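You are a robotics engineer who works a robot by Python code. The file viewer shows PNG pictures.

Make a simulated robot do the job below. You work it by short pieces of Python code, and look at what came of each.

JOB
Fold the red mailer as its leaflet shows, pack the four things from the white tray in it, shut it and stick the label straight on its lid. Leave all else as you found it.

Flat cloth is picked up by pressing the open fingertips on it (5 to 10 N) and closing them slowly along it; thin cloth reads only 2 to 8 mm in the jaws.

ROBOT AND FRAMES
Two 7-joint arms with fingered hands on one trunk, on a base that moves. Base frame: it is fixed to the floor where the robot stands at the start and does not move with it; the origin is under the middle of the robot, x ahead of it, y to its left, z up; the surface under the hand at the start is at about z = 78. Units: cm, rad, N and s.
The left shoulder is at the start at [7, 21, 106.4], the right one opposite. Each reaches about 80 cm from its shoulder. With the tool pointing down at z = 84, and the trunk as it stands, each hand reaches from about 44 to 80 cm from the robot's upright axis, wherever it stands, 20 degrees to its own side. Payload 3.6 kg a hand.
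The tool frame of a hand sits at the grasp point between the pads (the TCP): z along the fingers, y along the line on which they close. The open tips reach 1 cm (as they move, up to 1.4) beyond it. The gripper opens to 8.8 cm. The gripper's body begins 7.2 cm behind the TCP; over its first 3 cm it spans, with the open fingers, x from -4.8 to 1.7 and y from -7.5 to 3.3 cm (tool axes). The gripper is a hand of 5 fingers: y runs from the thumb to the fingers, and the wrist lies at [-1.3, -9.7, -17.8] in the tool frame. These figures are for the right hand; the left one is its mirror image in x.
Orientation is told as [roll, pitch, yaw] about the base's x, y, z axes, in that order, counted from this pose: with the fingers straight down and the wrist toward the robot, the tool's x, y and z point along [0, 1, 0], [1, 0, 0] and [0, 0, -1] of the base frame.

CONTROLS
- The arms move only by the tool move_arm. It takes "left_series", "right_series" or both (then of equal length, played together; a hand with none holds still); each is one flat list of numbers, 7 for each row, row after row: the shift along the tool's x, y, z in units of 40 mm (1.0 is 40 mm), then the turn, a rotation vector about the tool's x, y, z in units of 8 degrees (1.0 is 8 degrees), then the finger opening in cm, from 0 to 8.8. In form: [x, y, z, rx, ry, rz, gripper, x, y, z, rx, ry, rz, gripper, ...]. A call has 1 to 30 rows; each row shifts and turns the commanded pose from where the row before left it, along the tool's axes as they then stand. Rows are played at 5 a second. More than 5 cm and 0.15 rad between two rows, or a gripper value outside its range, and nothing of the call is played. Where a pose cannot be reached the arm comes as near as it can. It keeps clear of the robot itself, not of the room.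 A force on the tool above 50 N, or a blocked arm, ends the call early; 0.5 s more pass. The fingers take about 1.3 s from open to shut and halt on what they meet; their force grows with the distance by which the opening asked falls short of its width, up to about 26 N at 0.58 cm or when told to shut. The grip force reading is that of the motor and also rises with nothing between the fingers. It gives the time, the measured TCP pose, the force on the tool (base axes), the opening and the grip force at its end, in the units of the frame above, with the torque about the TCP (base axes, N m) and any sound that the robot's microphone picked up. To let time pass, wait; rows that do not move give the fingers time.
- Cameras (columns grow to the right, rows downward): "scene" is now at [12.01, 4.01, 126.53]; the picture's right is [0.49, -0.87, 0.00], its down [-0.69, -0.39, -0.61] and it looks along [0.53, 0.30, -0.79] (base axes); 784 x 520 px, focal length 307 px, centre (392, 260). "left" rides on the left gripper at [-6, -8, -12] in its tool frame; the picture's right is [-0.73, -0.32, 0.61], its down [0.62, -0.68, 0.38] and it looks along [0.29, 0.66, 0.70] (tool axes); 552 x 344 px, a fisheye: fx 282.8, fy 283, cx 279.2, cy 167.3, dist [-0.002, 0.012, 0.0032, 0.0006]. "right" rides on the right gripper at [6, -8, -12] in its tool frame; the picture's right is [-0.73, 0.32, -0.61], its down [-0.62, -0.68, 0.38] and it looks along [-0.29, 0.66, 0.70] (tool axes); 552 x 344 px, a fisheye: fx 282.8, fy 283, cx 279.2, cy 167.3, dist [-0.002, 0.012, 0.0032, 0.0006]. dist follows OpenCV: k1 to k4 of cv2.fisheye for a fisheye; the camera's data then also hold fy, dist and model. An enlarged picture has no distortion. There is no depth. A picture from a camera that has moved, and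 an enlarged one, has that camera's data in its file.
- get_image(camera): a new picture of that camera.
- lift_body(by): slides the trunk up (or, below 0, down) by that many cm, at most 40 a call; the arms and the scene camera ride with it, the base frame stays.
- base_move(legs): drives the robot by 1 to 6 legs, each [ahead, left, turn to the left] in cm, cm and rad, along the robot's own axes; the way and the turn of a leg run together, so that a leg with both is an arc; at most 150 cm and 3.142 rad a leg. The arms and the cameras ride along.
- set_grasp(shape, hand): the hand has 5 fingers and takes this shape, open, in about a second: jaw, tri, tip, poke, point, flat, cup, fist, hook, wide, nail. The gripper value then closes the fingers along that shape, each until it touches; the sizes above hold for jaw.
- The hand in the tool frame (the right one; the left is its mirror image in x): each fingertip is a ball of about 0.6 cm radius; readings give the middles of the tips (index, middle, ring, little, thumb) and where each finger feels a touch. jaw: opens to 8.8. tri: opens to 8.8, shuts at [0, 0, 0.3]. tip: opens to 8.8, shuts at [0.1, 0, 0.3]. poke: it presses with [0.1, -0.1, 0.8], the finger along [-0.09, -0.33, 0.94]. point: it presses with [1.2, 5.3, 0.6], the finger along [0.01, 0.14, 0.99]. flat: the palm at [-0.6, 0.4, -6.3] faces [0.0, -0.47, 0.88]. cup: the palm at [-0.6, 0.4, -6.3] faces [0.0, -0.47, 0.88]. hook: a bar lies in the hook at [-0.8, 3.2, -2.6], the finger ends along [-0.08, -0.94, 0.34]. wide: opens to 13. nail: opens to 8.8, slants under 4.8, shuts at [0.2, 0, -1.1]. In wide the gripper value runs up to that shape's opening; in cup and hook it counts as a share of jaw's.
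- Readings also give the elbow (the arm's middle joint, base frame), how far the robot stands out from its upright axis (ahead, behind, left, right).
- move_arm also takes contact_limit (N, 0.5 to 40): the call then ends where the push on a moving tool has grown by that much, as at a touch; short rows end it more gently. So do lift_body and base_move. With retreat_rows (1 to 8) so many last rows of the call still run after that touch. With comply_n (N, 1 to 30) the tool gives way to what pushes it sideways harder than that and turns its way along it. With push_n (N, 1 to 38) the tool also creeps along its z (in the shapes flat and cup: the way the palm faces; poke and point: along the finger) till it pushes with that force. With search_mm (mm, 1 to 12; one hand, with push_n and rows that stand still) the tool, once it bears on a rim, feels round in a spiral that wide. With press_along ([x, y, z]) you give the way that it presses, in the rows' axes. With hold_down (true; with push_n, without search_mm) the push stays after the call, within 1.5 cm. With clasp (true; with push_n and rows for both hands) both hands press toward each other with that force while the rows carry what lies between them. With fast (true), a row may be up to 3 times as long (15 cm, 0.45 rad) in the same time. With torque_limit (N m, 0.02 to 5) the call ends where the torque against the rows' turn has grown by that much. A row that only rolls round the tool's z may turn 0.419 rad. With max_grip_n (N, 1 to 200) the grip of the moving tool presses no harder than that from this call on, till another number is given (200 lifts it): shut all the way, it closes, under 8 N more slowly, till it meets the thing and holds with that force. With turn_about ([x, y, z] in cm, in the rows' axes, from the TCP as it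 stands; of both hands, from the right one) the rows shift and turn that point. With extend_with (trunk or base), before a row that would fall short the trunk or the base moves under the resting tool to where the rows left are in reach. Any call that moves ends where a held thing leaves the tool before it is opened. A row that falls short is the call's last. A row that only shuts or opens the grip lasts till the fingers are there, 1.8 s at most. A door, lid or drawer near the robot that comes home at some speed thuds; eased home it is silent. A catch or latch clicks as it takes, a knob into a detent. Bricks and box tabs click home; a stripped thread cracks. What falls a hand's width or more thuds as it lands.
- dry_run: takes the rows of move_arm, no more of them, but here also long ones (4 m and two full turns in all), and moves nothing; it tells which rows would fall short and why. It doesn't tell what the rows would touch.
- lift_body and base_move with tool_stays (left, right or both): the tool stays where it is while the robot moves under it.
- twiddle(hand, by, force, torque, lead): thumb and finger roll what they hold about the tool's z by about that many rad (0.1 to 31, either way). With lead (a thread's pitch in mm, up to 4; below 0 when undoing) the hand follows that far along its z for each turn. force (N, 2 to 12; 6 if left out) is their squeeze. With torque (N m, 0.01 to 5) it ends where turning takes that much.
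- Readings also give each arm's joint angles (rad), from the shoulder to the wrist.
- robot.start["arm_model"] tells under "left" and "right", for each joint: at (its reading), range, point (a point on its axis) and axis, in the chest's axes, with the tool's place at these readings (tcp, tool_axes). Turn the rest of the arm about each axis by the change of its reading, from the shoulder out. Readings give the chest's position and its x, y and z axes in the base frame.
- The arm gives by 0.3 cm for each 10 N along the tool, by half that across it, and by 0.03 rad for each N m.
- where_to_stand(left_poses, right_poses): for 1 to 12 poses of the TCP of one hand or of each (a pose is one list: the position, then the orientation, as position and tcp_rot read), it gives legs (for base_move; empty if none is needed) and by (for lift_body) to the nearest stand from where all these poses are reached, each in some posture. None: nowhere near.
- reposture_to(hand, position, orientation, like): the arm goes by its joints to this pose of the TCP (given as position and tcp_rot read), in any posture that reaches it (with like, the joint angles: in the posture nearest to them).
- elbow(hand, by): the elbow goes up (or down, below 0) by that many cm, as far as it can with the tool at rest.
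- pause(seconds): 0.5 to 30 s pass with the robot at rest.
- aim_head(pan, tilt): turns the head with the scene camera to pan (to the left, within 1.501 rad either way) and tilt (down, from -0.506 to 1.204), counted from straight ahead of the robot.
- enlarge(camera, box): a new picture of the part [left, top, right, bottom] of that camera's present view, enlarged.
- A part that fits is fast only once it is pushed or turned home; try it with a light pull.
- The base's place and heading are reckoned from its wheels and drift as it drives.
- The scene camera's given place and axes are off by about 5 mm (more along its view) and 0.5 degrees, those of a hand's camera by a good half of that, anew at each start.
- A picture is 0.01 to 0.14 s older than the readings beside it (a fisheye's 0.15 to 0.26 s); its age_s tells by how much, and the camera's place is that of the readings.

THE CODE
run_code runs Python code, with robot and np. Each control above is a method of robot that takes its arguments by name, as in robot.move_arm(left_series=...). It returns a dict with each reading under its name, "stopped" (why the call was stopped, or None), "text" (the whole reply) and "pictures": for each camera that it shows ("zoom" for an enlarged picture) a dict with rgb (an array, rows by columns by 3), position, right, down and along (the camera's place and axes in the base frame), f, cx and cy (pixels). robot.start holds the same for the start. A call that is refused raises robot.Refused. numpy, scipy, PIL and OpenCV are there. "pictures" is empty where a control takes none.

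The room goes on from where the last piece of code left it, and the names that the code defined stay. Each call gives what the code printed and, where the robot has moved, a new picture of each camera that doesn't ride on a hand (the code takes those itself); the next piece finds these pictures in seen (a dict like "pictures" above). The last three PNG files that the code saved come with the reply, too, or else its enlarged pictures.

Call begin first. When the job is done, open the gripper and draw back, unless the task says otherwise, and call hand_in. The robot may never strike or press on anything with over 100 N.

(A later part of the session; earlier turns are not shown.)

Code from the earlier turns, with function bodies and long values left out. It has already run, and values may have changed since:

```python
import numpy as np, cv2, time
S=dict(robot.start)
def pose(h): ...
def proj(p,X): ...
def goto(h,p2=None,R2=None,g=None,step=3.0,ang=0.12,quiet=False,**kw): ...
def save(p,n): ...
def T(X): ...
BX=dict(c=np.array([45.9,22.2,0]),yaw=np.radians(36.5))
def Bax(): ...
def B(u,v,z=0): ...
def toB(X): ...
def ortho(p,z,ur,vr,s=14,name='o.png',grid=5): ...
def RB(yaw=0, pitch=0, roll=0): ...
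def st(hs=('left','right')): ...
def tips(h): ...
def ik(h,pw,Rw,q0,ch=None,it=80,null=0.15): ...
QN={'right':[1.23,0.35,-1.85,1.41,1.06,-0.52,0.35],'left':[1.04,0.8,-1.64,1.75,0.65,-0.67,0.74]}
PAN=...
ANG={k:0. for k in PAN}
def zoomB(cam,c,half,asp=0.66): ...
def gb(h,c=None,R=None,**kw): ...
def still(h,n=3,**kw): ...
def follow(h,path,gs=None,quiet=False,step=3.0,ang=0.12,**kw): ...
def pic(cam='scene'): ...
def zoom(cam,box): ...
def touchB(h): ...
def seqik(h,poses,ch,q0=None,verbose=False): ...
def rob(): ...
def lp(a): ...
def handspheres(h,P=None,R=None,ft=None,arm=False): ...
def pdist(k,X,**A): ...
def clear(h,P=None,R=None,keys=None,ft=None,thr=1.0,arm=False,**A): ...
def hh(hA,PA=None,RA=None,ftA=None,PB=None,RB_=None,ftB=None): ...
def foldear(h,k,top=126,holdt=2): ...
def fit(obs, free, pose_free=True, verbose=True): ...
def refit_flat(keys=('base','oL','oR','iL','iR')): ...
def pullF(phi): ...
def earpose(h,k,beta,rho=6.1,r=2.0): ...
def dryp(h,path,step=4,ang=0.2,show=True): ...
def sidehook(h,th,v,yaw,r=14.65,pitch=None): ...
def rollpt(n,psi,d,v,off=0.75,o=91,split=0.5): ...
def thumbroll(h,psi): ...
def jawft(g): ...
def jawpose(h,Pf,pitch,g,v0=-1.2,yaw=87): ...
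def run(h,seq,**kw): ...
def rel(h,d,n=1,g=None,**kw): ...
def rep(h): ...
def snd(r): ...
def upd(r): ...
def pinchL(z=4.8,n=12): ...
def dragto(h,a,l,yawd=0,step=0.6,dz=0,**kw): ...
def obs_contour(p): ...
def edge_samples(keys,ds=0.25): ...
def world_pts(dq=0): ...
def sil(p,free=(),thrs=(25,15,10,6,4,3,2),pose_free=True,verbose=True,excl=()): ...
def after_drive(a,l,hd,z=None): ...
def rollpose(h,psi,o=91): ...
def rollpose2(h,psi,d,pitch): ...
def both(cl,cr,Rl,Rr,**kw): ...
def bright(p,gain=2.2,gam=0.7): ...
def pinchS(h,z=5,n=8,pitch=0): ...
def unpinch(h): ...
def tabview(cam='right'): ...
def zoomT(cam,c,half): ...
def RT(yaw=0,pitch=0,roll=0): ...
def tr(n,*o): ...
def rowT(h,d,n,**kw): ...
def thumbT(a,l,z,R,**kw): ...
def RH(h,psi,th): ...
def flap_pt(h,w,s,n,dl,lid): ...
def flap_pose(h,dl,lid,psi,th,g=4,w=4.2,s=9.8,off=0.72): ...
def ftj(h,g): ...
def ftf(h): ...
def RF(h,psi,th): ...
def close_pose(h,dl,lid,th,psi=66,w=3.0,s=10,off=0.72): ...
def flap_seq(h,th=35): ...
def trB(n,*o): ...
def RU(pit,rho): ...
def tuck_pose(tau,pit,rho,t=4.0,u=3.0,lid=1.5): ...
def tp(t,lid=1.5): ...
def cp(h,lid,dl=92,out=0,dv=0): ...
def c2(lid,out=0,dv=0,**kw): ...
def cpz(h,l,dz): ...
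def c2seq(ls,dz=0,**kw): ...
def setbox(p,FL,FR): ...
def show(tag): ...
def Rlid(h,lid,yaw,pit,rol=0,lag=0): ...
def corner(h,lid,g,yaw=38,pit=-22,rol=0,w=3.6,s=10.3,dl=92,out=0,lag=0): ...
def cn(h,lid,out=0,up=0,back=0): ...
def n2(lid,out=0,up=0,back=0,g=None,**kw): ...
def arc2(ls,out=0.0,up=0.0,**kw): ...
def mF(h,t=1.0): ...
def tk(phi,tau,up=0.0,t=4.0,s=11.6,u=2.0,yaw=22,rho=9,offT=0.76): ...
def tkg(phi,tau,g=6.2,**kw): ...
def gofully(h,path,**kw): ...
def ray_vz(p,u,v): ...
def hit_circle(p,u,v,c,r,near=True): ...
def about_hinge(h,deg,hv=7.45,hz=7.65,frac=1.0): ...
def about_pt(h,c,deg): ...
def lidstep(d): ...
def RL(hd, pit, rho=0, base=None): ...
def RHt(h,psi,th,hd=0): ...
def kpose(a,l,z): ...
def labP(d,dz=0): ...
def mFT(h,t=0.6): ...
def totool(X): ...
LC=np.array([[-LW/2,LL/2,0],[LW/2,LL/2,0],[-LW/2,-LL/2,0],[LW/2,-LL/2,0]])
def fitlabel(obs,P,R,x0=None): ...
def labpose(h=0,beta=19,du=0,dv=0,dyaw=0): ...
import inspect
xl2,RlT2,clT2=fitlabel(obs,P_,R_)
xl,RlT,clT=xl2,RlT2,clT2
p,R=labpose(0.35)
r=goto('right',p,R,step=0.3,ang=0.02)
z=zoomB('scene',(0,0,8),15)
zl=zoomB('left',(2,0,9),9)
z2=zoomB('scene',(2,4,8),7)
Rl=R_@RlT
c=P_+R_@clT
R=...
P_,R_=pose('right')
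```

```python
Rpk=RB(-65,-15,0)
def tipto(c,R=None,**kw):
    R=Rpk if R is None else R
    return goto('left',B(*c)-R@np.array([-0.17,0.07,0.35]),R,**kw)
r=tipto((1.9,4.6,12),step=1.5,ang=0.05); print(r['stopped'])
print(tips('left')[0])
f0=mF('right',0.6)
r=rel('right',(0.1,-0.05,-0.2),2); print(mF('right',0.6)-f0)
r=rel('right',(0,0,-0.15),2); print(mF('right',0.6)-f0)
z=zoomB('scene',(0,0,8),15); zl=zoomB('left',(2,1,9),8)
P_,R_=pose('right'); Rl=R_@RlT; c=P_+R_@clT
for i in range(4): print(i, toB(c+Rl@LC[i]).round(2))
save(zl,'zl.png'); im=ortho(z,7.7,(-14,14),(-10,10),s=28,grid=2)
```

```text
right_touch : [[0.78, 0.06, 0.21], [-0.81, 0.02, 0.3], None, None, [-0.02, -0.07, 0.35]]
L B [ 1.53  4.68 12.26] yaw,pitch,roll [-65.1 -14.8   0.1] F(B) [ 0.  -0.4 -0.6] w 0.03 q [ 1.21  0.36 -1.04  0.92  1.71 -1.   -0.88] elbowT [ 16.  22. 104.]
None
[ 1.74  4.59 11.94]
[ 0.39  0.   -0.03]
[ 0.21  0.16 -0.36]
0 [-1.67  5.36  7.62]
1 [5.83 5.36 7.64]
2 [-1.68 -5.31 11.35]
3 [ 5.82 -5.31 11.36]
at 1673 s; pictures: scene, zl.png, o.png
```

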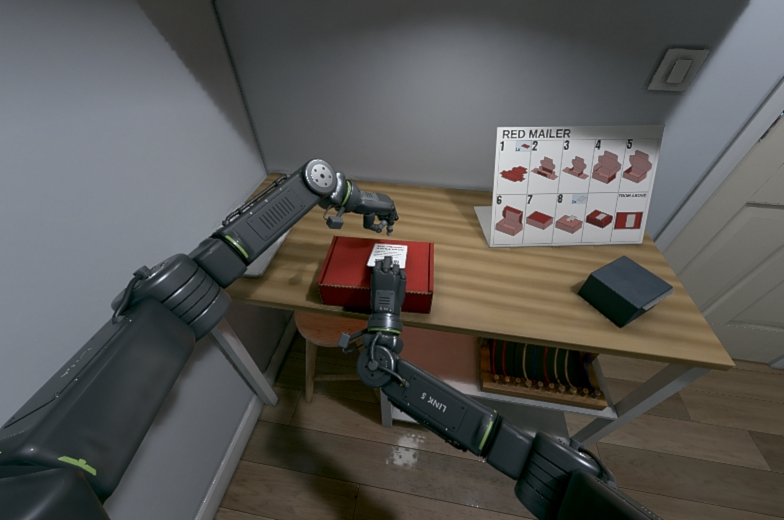

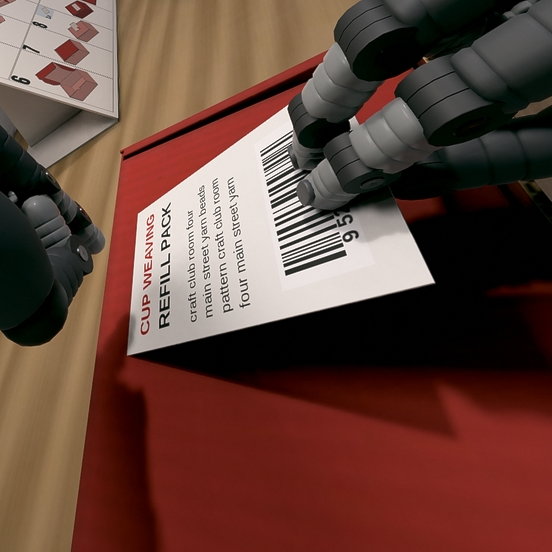

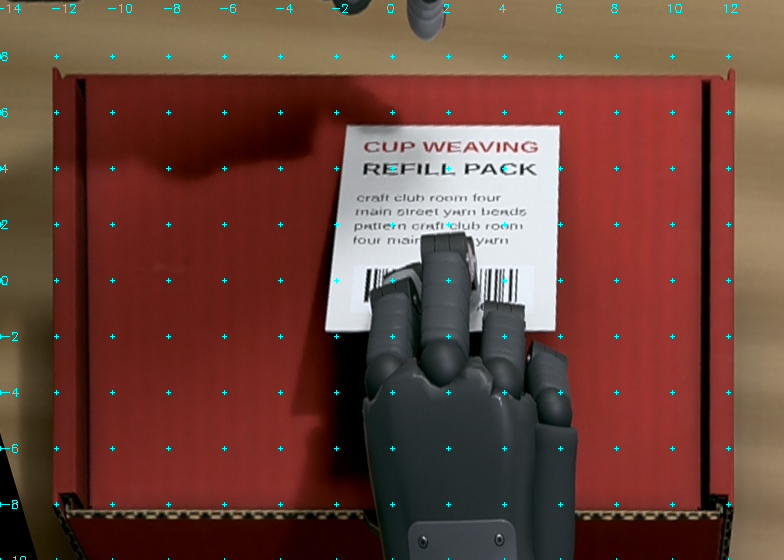

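```python
r=tipto((2.15,4.7,9.4),step=0.8,ang=0.05); print(r['stopped'],tips('left')[0])
f0=mF('left',0.8); fr0=mF('right',0.5)
for i in range(10):
    r=rel('left',(0,0,-0.12),1)
    f=mF('left',0.5)-f0
    print(i,tips('left')[0].round(2),f,(Bax().T@S['right_mean force']-fr0).round(2),'left_touch' in r and r['left_touch'])
    if f[2]>1.8 or r['stopped']: break
z=zoomB('scene',(0,0,8),15); zl=zoomB('left',(2,1,9),8)
save(zl,'zl.png'); im=ortho(z,7.7,(-14,14),(-10,10),s=28,grid=2)
```

```text
right_touch : [[0.69, 0.03, 0.16], [-0.85, 0.04, 0.29], None, None, [0.0, -0.12, 0.33]]
L B [1.87 4.58 9.76] yaw,pitch,roll [-65.  -15.    0.1] F(B) [ 0.   0.2 -0.5] w 0.03 q [ 1.17  0.33 -1.03  0.87  1.71 -0.98 -0.93] elbowT [ 16.  21. 103.]
None [2.08 4.49 9.44]
0 [2.33 4.55 9.24] [ 0.    0.37 -0.03] [ 0.05 -0.16 -0.08] False
1 [2.25 4.47 9.09] [ 0.31 -0.09 -0.04] [ 0.16 -0.34  0.6 ] False
2 [2.13 4.59 8.98] [0.   0.1  0.06] [-0.13 -0.08  0.  ] False
3 [2.25 4.61 8.85] [0.03 0.21 0.01] [-0.1   0.07 -0.17] False
4 [2.24 4.69 8.85] [ 0.3  -0.09  0.2 ] [0.34 0.31 0.07] False
5 [2.15 4.48 8.56] [0.04 0.19 0.5 ] [ 0.39 -0.13  0.56] False
6 [2.19 4.54 8.53] [-0.05  0.19  1.66] [ 0.49  0.31 -0.28] [[-0.38, 0.27, 0.9], None, None, None, None]
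7 [2.19 4.56 8.54] [-0.11  0.94  4.09] [ 0.1  -0.06 -0.53] [[-0.43, 0.32, 0.87], None, None, None, None]
at 1684 s; pictures: scene, zl.png, o.png
```

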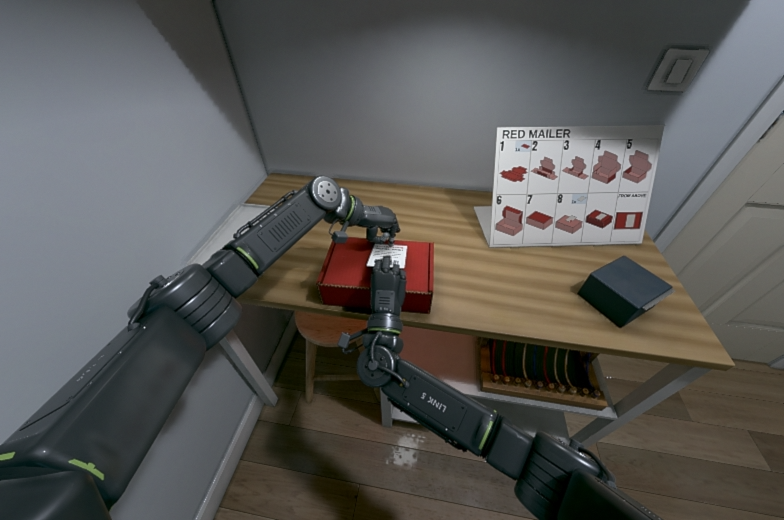

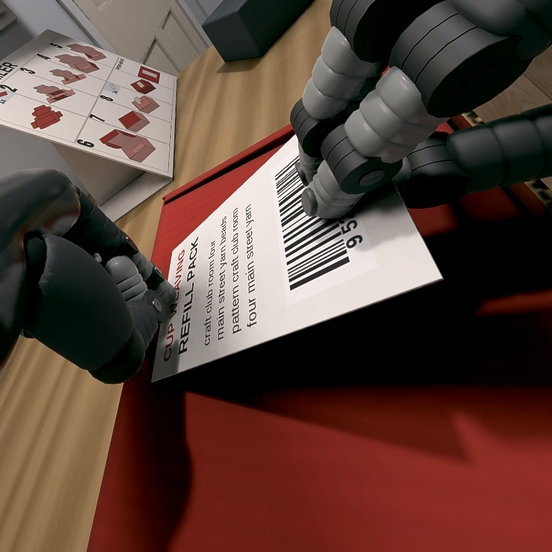

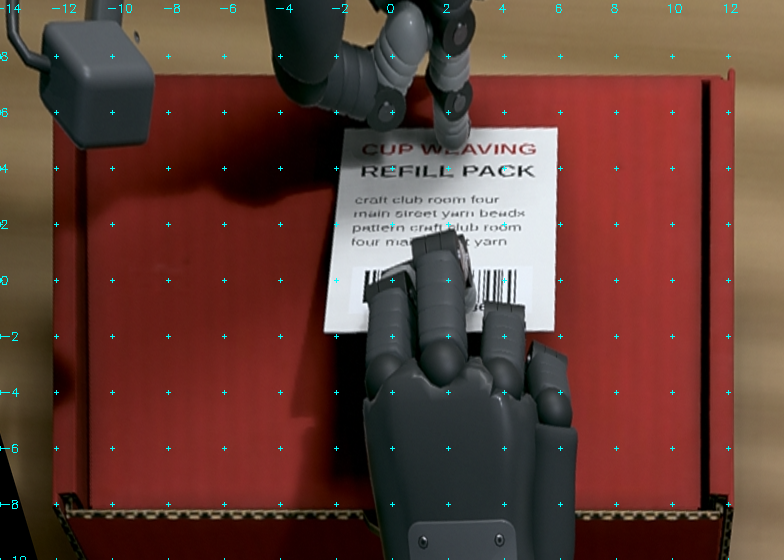

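```python
dn=(pose('left')[1].T@np.array([0,0,-1.0])).tolist()
r=still('left',4,push_n=3.5,hold_down=True,press_along=dn); print(r['text'][:300]); print(tips('left')[0])
print(tips('right').round(2))
r=rel('right',(0,0,0.15),2,g=0.5); 
r=rel('right',(0,0,0.15),2,g=1.0); r=still('right',3)
print(tips('right').round(2),r.get('right_touch'),r.get('left_still pressing with'))
z=zoomB('scene',(0,0,8),15); zl=zoomB('left',(2,-1,9),9)
save(zl,'zl.png'); im=ortho(z,7.7,(-14,14),(-10,10),s=28,grid=2)
```

```text
clock: 1685.3
left_position: [45.31, 20.63, 86.86]
left_tcp_rot: [0.001, -0.264, -0.651]
left_ft_force: [0.2, 0.7, 4.0]
left_mean force: [0.85, 0.26, 3.7]
left_still pressing with: 3.5
left_ft_torque: [0.0, 0.03, 0.0]
left_width: 0.03
left_finger_force: 0.0
left_shape: poke
left_fingertips: [[-0.19,
[2.07 4.47 8.61]
[[  1.44  -4.14  11.55]
 [  2.72  -4.17  11.38]
 [  4.16  -9.95  12.03]
 [  5.11 -10.51  12.09]
 [  2.15  -4.38  10.67]]
[[  1.39  -3.92  12.22]
 [  2.72  -3.9   12.29]
 [  4.17  -9.88  12.36]
 [  5.12 -10.44  12.42]
 [  2.11  -4.51  10.38]] None 3.5
at 1689 s; pictures: scene, zl.png, o.png
```

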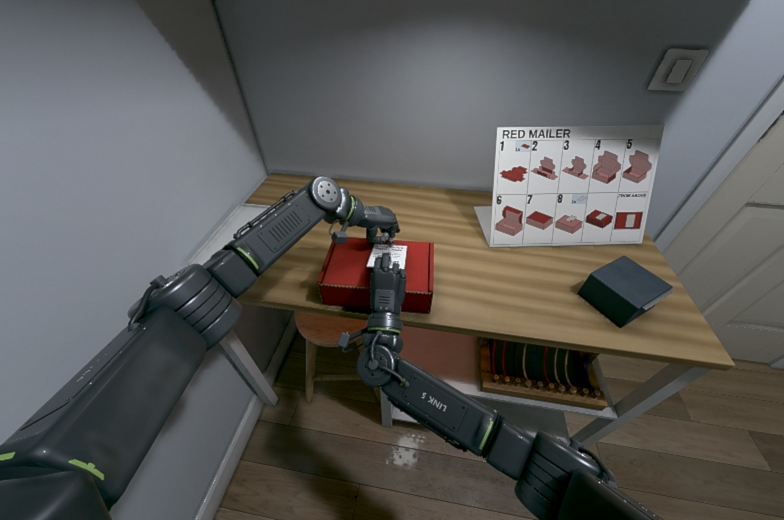

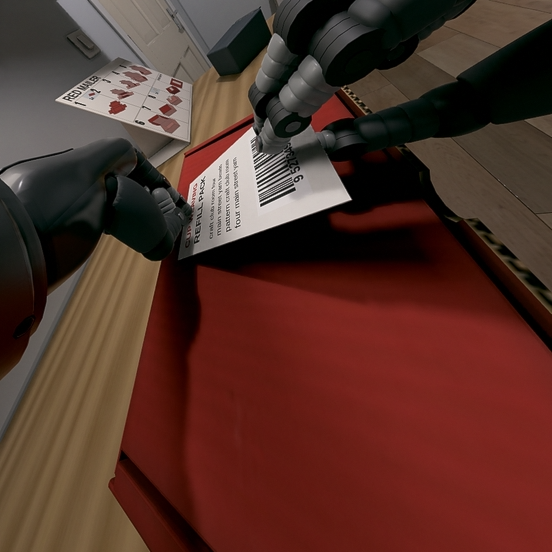

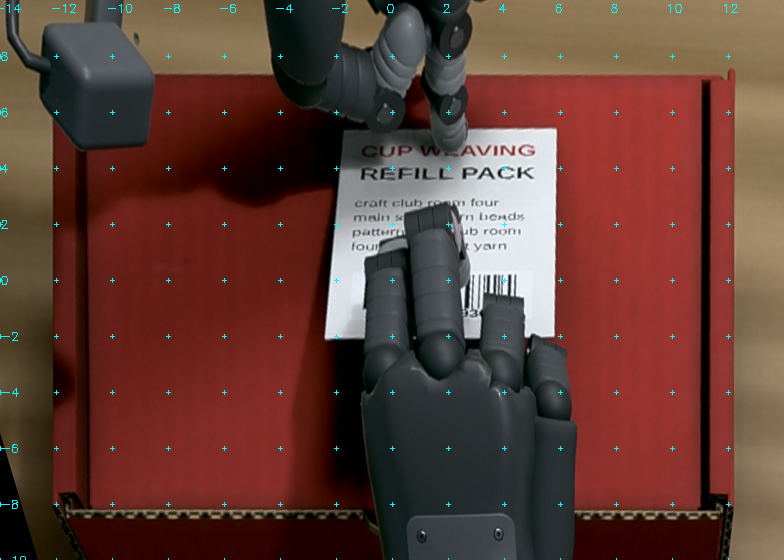

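```python
r=rel('right',(0,-0.9,0),8); print(r['stopped'])
z=zoomB('scene',(0,0,8),15); ortho(z,7.7,(-14,14),(-10,10),s=28,grid=2,name='o1.png')
r=rel('right',(0,-1.2,0),12); print(r['stopped'],r.get('heard'))
r=rel('right',(0,-1.0,0),4); print(r['stopped'],r.get('heard'))
print(tips('right').round(2),r.get('right_touch'),r.get('left_still pressing with'),tips('left')[0])
z=zoomB('scene',(0,0,8),15); zl=zoomB('left',(2,-1,9),9)
save(zl,'zl.png'); im=ortho(z,7.7,(-14,14),(-10,10),s=28,grid=2)
```

```text
None
None None
None None
[[  1.35  -6.88  12.32]
 [  2.76  -7.    12.3 ]
 [  4.14 -12.19  11.78]
 [  5.15 -12.74  11.84]
 [  2.11  -7.47  10.03]] None 3.5 [2.23 4.47 8.15]
at 1695 s; pictures: scene, o1.png, zl.png, o.png
```

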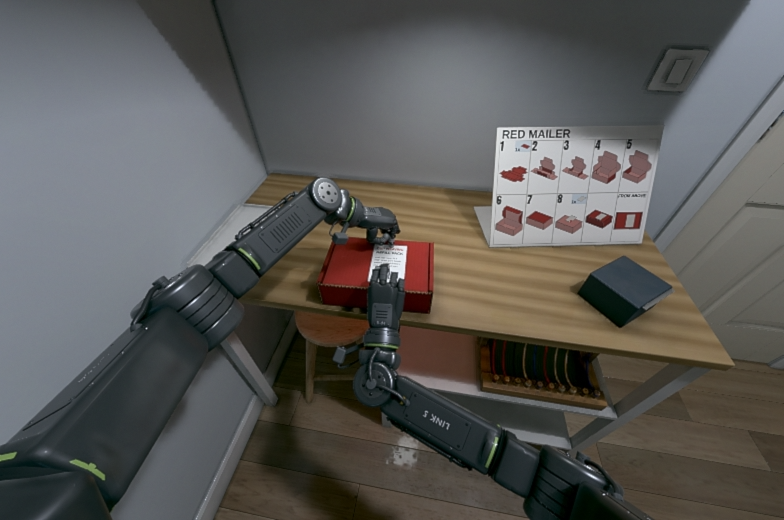

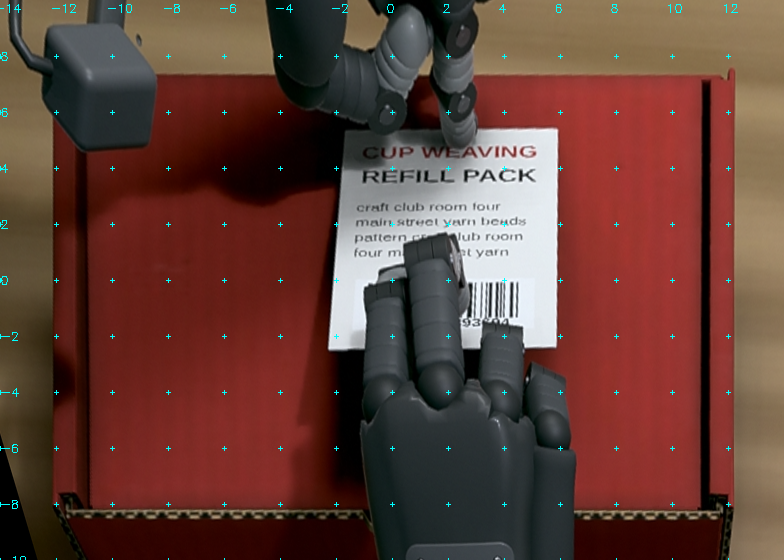

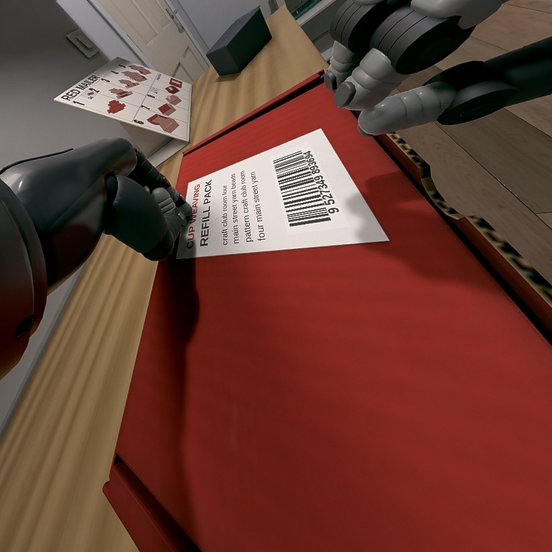

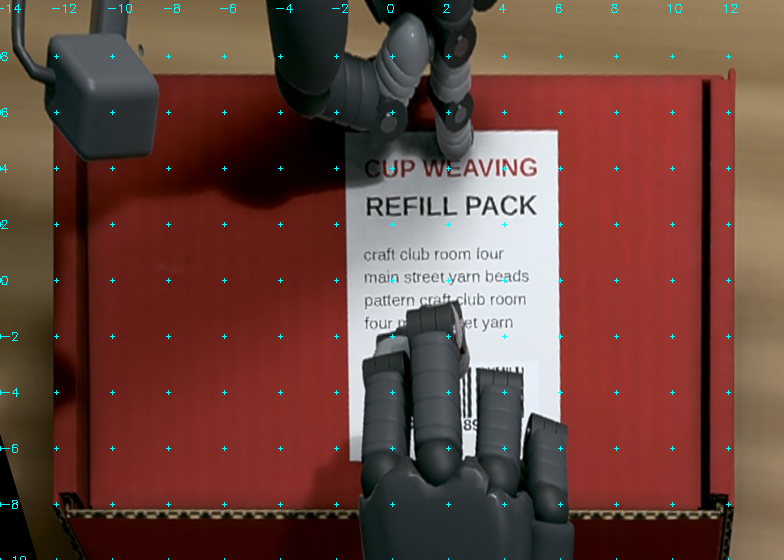

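```python
r=rel('right',(0,-1,3),3); print(r['stopped'])
p,R=pose('right')
path=[(B(10,-8,20),R),(B(20,-6,22),R)]
if dryp('right',path): r=follow('right',path); print(r['stopped'])
z=zoomB('scene',(0,0,8),15)
im=ortho(z,7.6,(-14,14),(-10,10),s=28,grid=2)
zl=pic('left'); ortho(zl,7.6,(-14,14),(-10,10),s=28,grid=2,name='o1.png')
```

```text
None
6 every row is in reach
    left_still pressing with : 3.5
    left_touch : [[-0.29, 0.57, 0.84], None, None, None, None]
R B [19.97 -5.94 21.96] yaw,pitch,roll [  9.8 -77.  -10.5] F(B) [ 0.3 -0.1 -0.2] w 0.88 q [ 0.44  0.61 -0.89  2.06 -1.18 -0.99  1.52] elbowT [  6. -46.  90.]
None
at 1700 s; pictures: scene, o.png, o1.png
```

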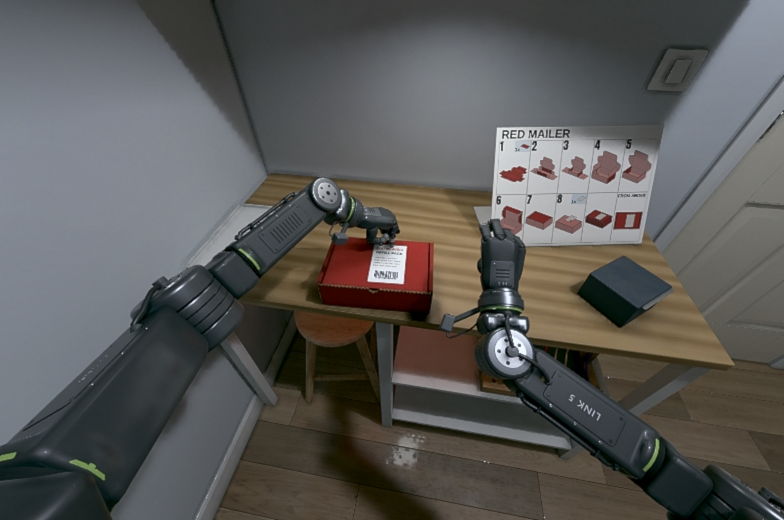

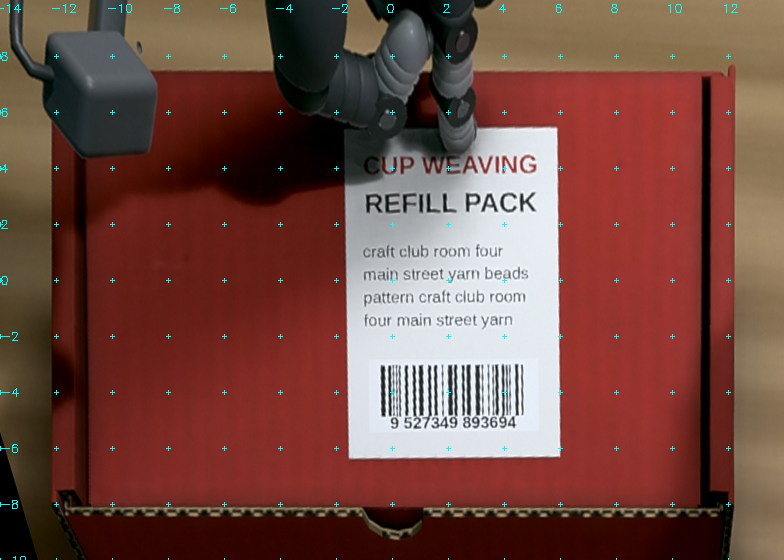

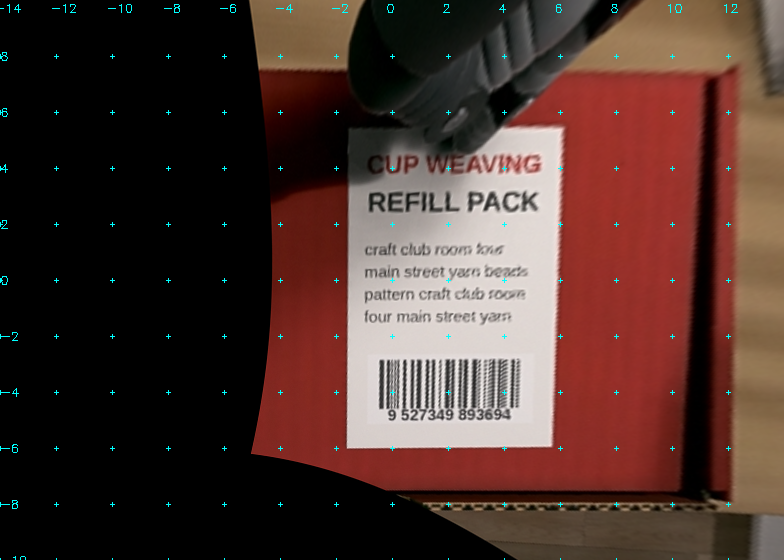

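```python
def dab(u,v,F=7,n=8):
    r=tipto((u,v,9.3),step=2.5,ang=0.1,quiet=True)
    if r['stopped']: print('stop',r['stopped']); return r
    r=rel('left',(0,0,-0.9),2)
    dn=(pose('left')[1].T@np.array([0,0,-1.0])).tolist()
    r=still('left',n,push_n=F,press_along=dn)
    print((u,v),'tip',tips('left')[0].round(2),'F',(Bax().T@S['left_mean force']).round(1),r['stopped'],r.get('heard'))
    r=rel('left',(0,0,1.3),2)
    return r
dn=(pose('left')[1].T@np.array([0,0,-1.0])).tolist()
r=still('left',8,push_n=7,press_along=dn); print(tips('left')[0],(Bax().T@S['left_mean force']).round(1),r.get('heard'))
r=rel('left',(0,0,1.3),3)
r=dab(2.2,-0.3,7,10)
r=rel('left',(0,0,1.0),1)
z=zoomB('scene',(0,0,8),15)
im=ortho(z,7.6,(-14,14),(-10,10),s=28,grid=2)
```

```text
[2.35 4.74 8.22] [-0.8 -1.   6.2] None
(2.2, -0.3) tip [ 2.01 -0.41  8.  ] F [-0.6  0.1  6. ] None None
at 1708 s; pictures: scene, o.png
```

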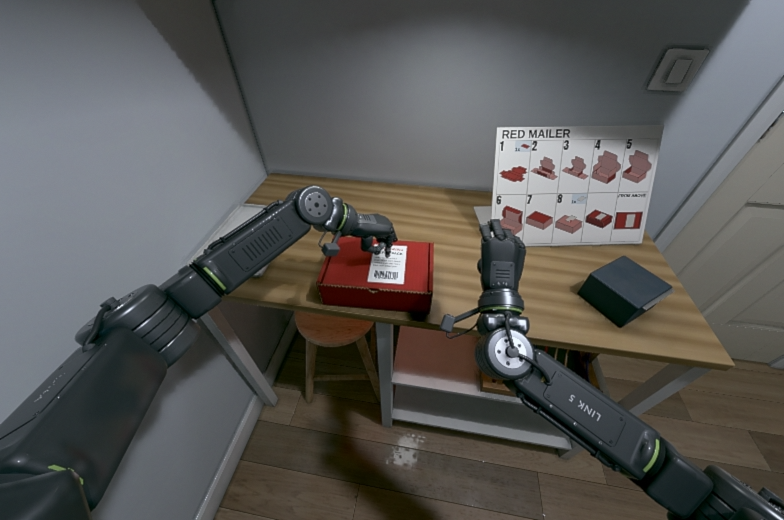

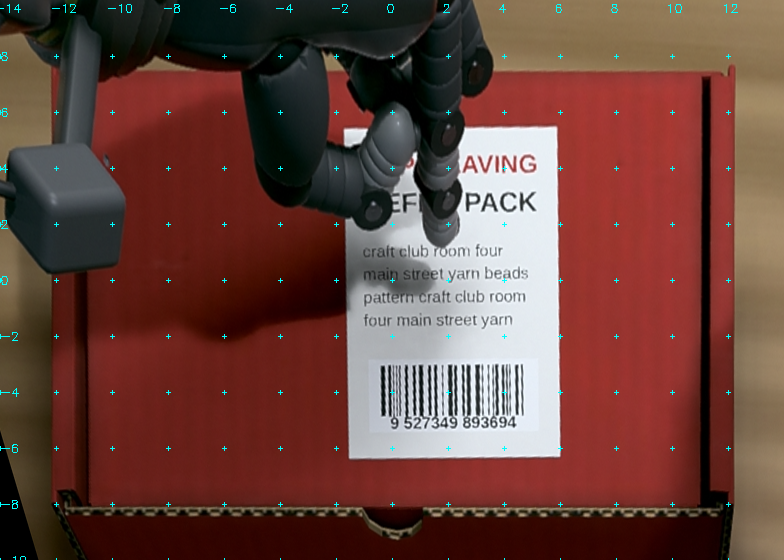

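```python
for (u,v) in ((2.2,2.2),(5.0,4.5),(5.0,2.1),(5.0,-0.3),(5.0,-2.6),(5.0,-4.9),(2.2,-4.9),(2.2,-2.6),(-0.6,-4.9),(-0.6,-2.6),(-0.6,-0.3),(-0.6,2.1),(-0.6,4.5)):
    r=dab(u,v,7,9)
    if r['stopped']: break
r=rel('left',(-2,2,4),3)
z=zoomB('scene',(0,0,8),15)
im=ortho(z,7.6,(-14,14),(-10,10),s=28,grid=2)
save(z,'z.png')
```

```text
(2.2, 2.2) tip [2.12 2.02 8.26] F [-0.7 -0.2  5.9] None None
(5.0, 4.5) tip [4.86 4.65 8.28] F [-0.2  0.3  5.7] None None
(5.0, 2.1) tip [4.91 2.21 8.12] F [-0.5  0.7  5.4] None None
(5.0, -0.3) tip [ 5.07 -0.46  8.12] F [ 0.  -0.7  5.7] None None
(5.0, -2.6) tip [ 4.76 -2.51  8.12] F [-0.3  0.1  5.2] None None
(5.0, -4.9) tip [ 4.79 -4.96  7.89] F [-0.3  0.3  5.1] None None
(2.2, -4.9) tip [ 1.92 -4.77  7.97] F [-0.5  0.1  5.7] None None
(2.2, -2.6) tip [ 2.13 -2.83  8.02] F [-0.4 -0.1  5.8] None None
(-0.6, -4.9) tip [-0.85 -5.09  7.94] F [-0.2 -0.6  5.2] None None
(-0.6, -2.6) tip [-0.73 -2.55  8.08] F [-0.1  0.5  5.4] None None
(-0.6, -0.3) tip [-0.78 -0.21  8.15] F [-0.1 -0.2  5.5] None None
(-0.6, 2.1) tip [-0.72  2.    8.25] F [-0.5 -0.9  6.1] None None
(-0.6, 4.5) tip [-0.56  4.28  8.44] F [-0.4  0.1  5.8] None None
at 1772 s; pictures: scene, o.png, z.png
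```

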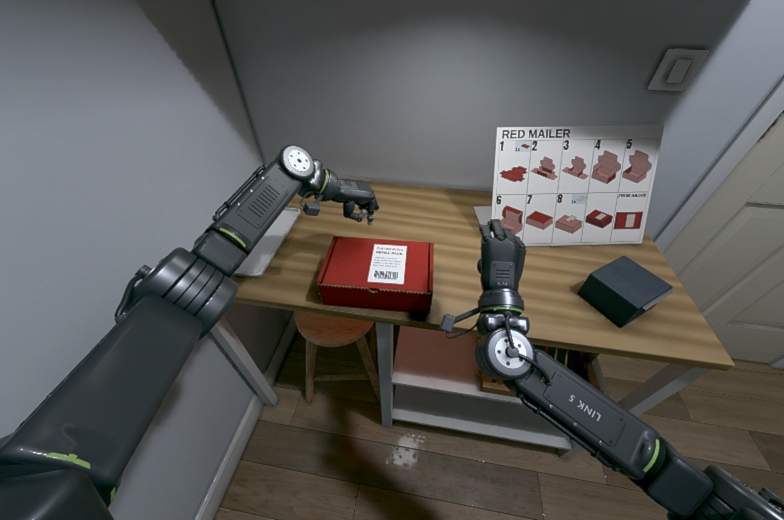

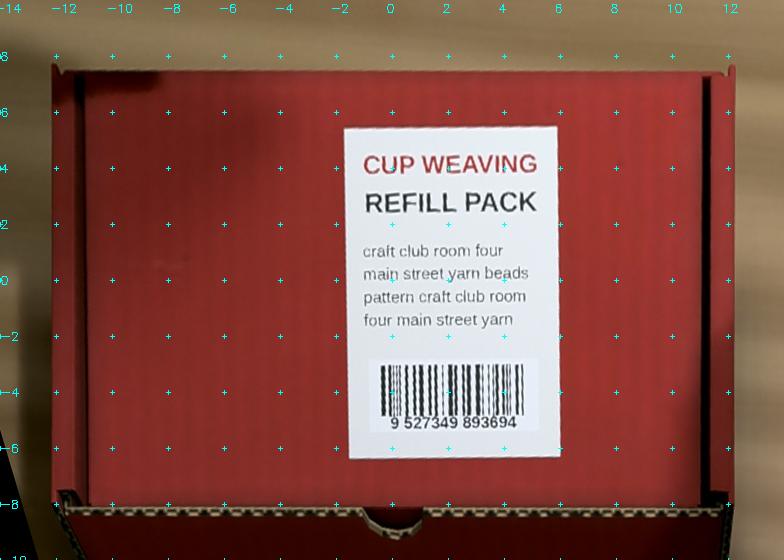

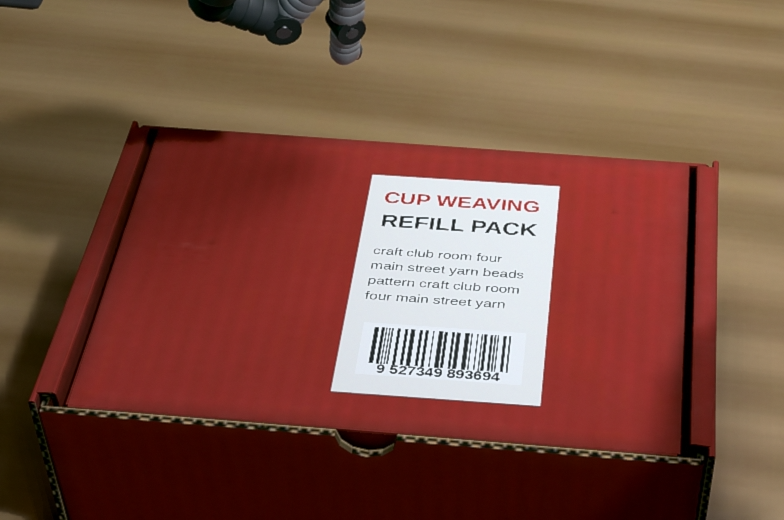

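```python
zz=zoom('scene',[552,186,652,246]); save(zz,'leaf.png')
def stroke(u,v0,v1,F,n):
    r=tipto((u,v0,9.5),step=2.5,ang=0.1,quiet=True)
    r=rel('left',(0,0,-1.15),2)
    dn=(pose('left')[1].T@np.array([0,0,-1.0])).tolist()
    r=still('left',10,push_n=F,press_along=dn); print('start',tips('left')[0].round(2),(Bax().T@S['left_ft_force']).round(1))
    r=rel('left',(0,v1-v0,0),n,push_n=F,press_along=dn); print('end',tips('left')[0].round(2),(Bax().T@S['left_ft_force']).round(1),r['stopped'],r.get('heard'))
    r=rel('left',(0,0,1.6),2)
stroke(2.2,-0.8,0.6,10,8)
r=rel('left',(-3,5,4),3)
z=zoomB('scene',(0,0,8),15)
im=ortho(z,7.6,(-14,14),(-10,10),s=28,grid=2)
```

```text
start [ 2.19 -0.76  8.11] [0.6 1.  9.9]
end [2.13 0.36 8.19] [-2.2 -4.4  9.6] None None
at 1782 s; pictures: scene, leaf.png, o.png
```

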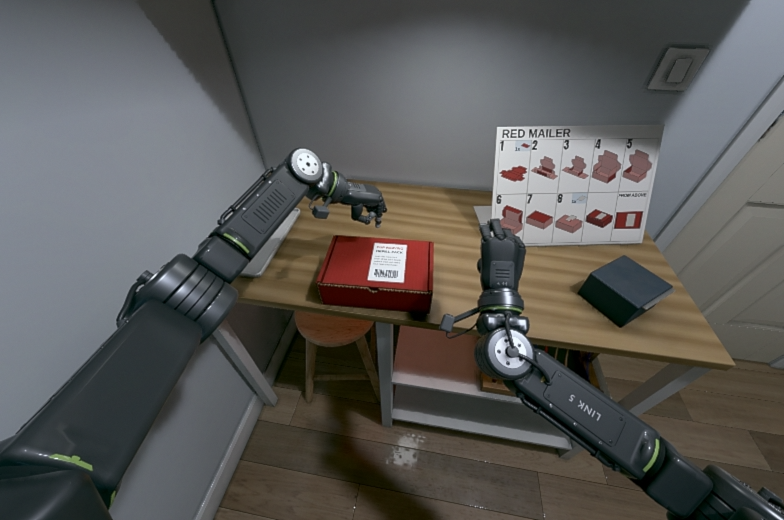

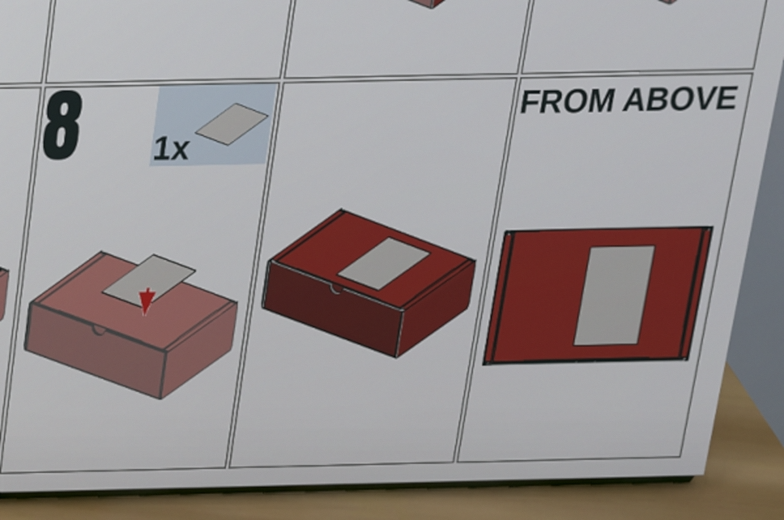

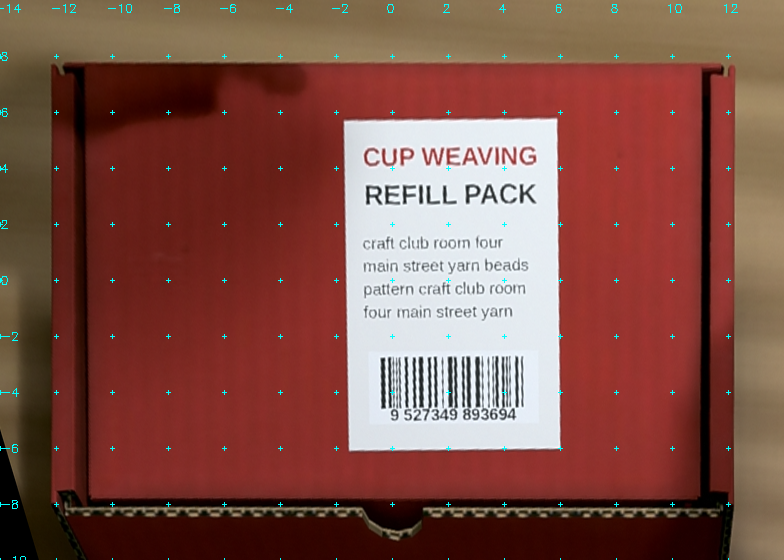

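```python
z1=zoomB('scene',(10,7,7),5); z2=zoomB('scene',(-10,7,7),5); z3=zoomB('scene',(0,-8,6),14)
save(bright(z1,1.3),'z1.png') if isinstance(bright(z1,1.3),dict) else None
print(type(bright(z1,1.3)))
save(z1,'z1.png'); save(z2,'z2.png'); save(z3,'z3.png')
print(ANG, BX)
print({k:v for k,v in PAN.items()} if not callable(PAN) else PAN)
```

```text
<class 'dict'>
{'base': 0.0, 'F': 88, 'K': 92, 'lid': 88.5, 'tuck': 90, 'eFR': 90, 'eKR': 90, 'oR': 90, 'sR': 90, 'iR': 90, 'dR': 88, 'eFL': 90, 'eKL': 90, 'oL': 90, 'sL': 90, 'iL': 90, 'dL': 88} {'c': array([40.28, 20.23,  0.  ]), 'yaw': np.float64(0.48337771608296465)}
{'base': (None, None, None, [(-12, -7.7), (12, -7.7), (12, 7.7), (-12, 7.7)]), 'F': ('base', (0, -7.7), (-1, 0), [(-11.75, -7.7), (-11.75, -15.1), (11.75, -15.1), (11.75, -7.7)]), 'K': ('base', (0, 7.7), (1, 0), [(-11.75, 7.7), (-11.75, 15.3), (11.75, 15.3), (11.75, 7.7)]), 'lid': ('K', (0, 15.3), (1, 0), [(-10.9, 15.3), (-10.9, 30.3), (10.9, 30.3), (10.9, 15.3)]), 'tuck': ('lid', (0, 30.3), (1, 0), [(-10.4, 30.3), (-10.4, 35.72867647058823), (-9.9, 36.743382352941175), (-8.8, 37.2), (8.8, 37.2), (9.9, 36.743382352941175), (10.4, 35.72867647058823), (10.4, 30.3)]), 'eFR': ('F', (11.75, 0.0), (0, -1), [(11.75, -7.946666666666667), (18.9, -7.946666666666667), (18.9, -13.373333333333333), (16.4, -14.655999999999999), (11.75, -14.952)]), 'eKR': ('K', (11.75, 0.0), (0, -1), [(11.75, 7.956756756756757), (18.9, 7.956756756756757), (18.9, 13.45135135135135), (16.4, 14.735135135135135), (11.75, 15.043243243243243)]), 'oR': ('base', (12, 0.0), (0, -1), [(12, -7.798666666666667), (19.55, -7.798666666666667), (19.55, 7.802702702702702), (12, 7.802702702702702)]), 'sR': ('oR', (19.55, 0.0), (0, -1), [(19.55, -7.398039215686274), (20.25, -7.398039215686274), (20.25, 7.398039215686274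), (19.55, 7.398039215686274)]), 'iR': ('sR', (20.25, 0.0), (0, -1), [(20.25, -7.398039215686274), (27.5, -7.096078431372549), (27.5, 7.096078431372549), (20.25, 7.398039215686274)]), 'dR': ('lid', (10.9, 0.0), (0, -1), [(10.9, 15.501342281879195), (13, 16.256375838926175), (15.3, 18.471140939597316), (17.45, 21.79328859060403), (17.45, 27.33020134228188), (10.9, 29.49463087248322)]), 'eFL': ('F', (-11.75, 0.0), (0, 1), [(-11.75, -7.946666666666667), (-18.9, -7.946666666666667), (-18.9, -13.373333333333333), (-16.4, -14.655999999999999), (-11.75, -14.952)]), 'eKL': ('K', (-11.75, 0.0), (0, 1), [(-11.75, 7.956756756756757), (-18.9, 7.956756756756757), (-18.9, 13.45135135135135), (-16.4, 14.735135135135135), (-11.75, 15.043243243243243)]), 'oL': ('base', (-12, 0.0), (0, 1), [(-12, -7.798666666666667), (-19.55, -7.798666666666667), (-19.55, 7.802702702702702), (-12, 7.802702702702702)]), 'sL': ('oL', (-19.55, 0.0), (0, 1), [(-19.55, -7.398039215686274), (-20.25, -7.398039215686274), (-20.25, 7.398039215686274), (-19.55, 7.398039215686274)]), 'iL': ('sL', (-20.25, 0.0), (0, 1), [(-20.25, -7.398039215686274), (-27.5, -7.096078431372549), (-27.5, 7.096078431372549), (-20.25, 7.398039215686274)]), 'dL': ('lid', (-10.9, 0.0), (0, 1), [(-10.9, 15.501342281879195), (-13, 16.256375838926175), (-15.3, 18.471140939597316), (-17.45, 21.79328859060403), (-17.45, 27.33020134228188), (-10.9, 29.49463087248322)])}
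at 1782 s; pictures: z1.png, z2.png, z3.png
```

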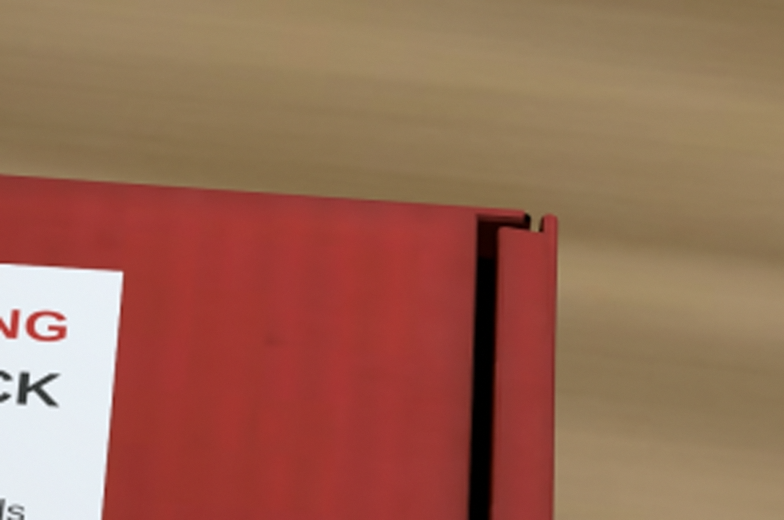

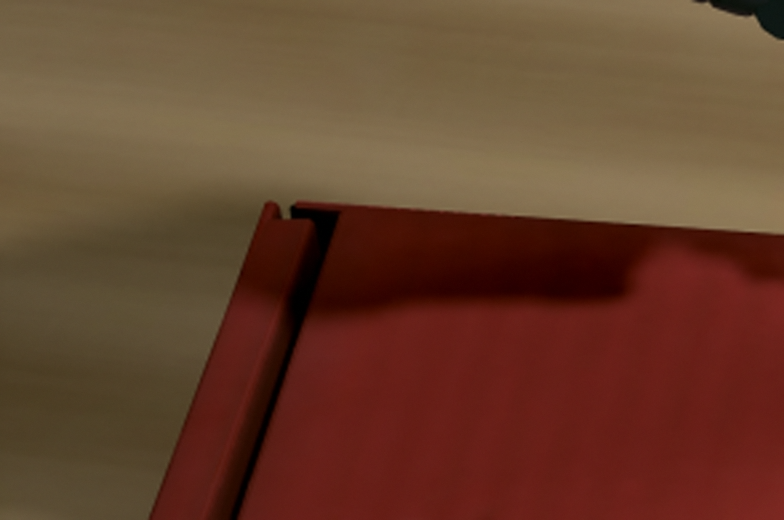

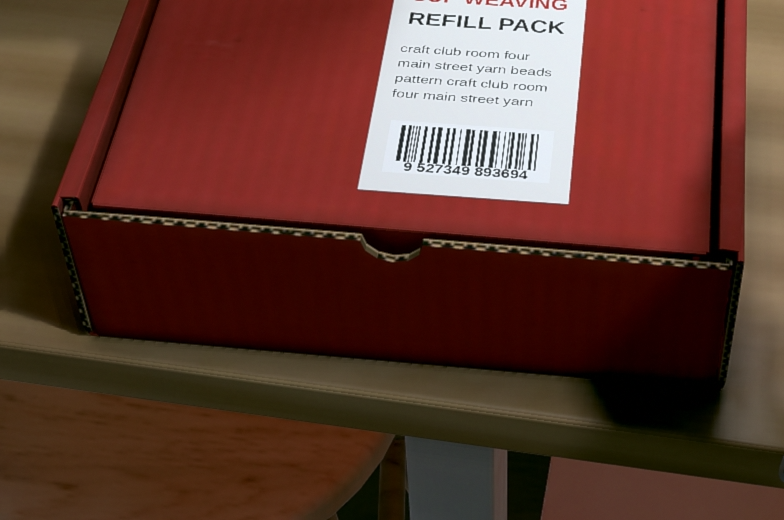

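```python
ANG['K']=90; ANG['lid']=90.5
off=Rpk@np.array([-0.17,0.07,0.35])
path=[(B(2.2,-10,13)-off,Rpk),(B(2.2,-10,6.0)-off,Rpk)]
ok=dryp('left',path+[(B(2.2,-4.8,6.0)-off,Rpk)])
for P,R in path+[(B(2.2,-8.9,6.0)-off,Rpk)]:
    print(clear('left',P,R), hh('left',P,R))
if ok:
    r=follow('left',path[:1],step=2.5); print(r['stopped'])
    r=follow('left',path[1:],step=1.5,contact_limit=4); print(r['stopped'],tips('left').round(1))
z=zoomB('scene',(0,-3,6),16); save(z,'z.png')
```

```text
8 every row is in reach
{} (12.2, 'f0', 'cam')
{} (12.2, 'f0', 'cam')
{'f0:F': 0.2, 'f0:lid': 0.9, 'f0:tuck': 0.9, 'tip0:F': 0.3, 'tip0:tuck': 0.9} (12.9, 'f0', 'cam')
L B [ 2.06 -9.65 13.42] yaw,pitch,roll [-65.1 -15.    0.2] F(B) [-0.1  0.4  0.4] w 0.03 q [ 0.9   0.68 -0.88  1.79  1.38 -1.01 -0.34] elbowT [ 8. 30. 99.]
None
L B [  2.1  -10.02   6.2 ] yaw,pitch,roll [-65.1 -14.9  -0.1] F(B) [ 0.   0.  -0.1] w 0.03 q [ 0.78  0.66 -0.92  1.72  1.34 -0.89 -0.45] elbowT [ 6. 30. 96.]
None [[  2.3 -10.1   5.9]
 [  0.6  -9.9  10. ]
 [ -0.3  -8.8  10.6]
 [ -1.   -8.   11.1]
 [  1.2 -11.    9.3]]
at 1787 s; pictures: scene, z.png
```

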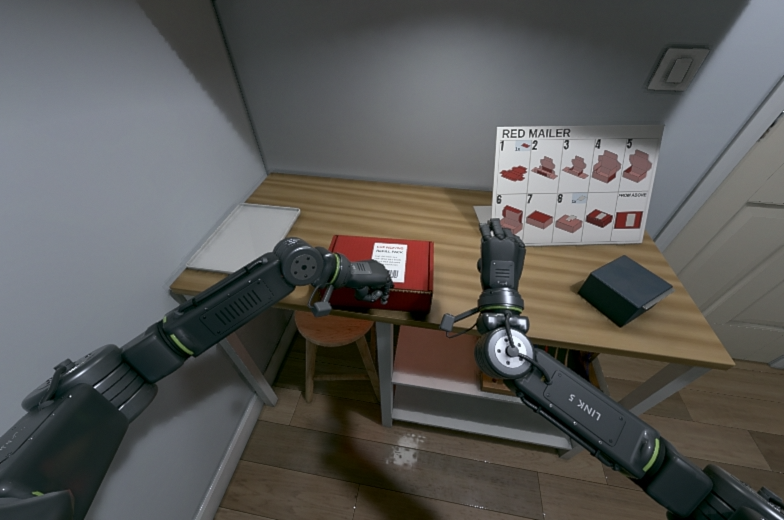

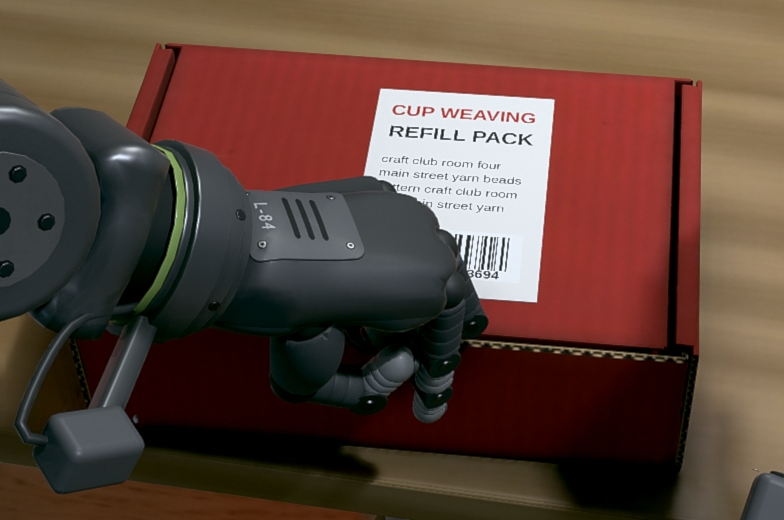

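```python
r=rel('left',(0,2.6,0),10,contact_limit=6); print(r['stopped'],tips('left')[0],(Bax().T@S['left_ft_force']).round(1),r.get('left_touch'))
if not r['stopped']:
    r=rel('left',(0,2.6,0),10,contact_limit=6); print(r['stopped'],tips('left')[0],(Bax().T@S['left_ft_force']).round(1),r.get('left_touch'))
r=rel('left',(0,-1.5,0),3)
r=rel('left',(0,0,8),4)
path=[(B(-10,-2,22),Rpk),(B(-20,4,26),RB(-40,-15,0))]
if dryp('left',path): r=follow('left',path); print(r['stopped'])
z=zoomB('scene',(0,3,6),18); save(z,'z.png')
im=ortho(z,7.6,(-14,14),(-6,14),s=28,grid=2)
```

```text
None [ 2.13 -7.66  5.99] [0.2 0.1 0.1] None
None [ 2.17 -4.93  5.99] [-0.2 -0.7  0.1] [[0.31, 0.78, -1.33], None, None, None, None]
8 every row is in reach
L B [-19.88   3.58  26.16] yaw,pitch,roll [-39.8 -15.1  -0.1] F(B) [0.5 0.4 0. ] w 0.03 q [ 1.28  0.78 -0.8   1.19  1.55 -1.17 -0.48] elbowT [ 10.  33. 108.]
None
at 1797 s; pictures: scene, z.png, o.png
```

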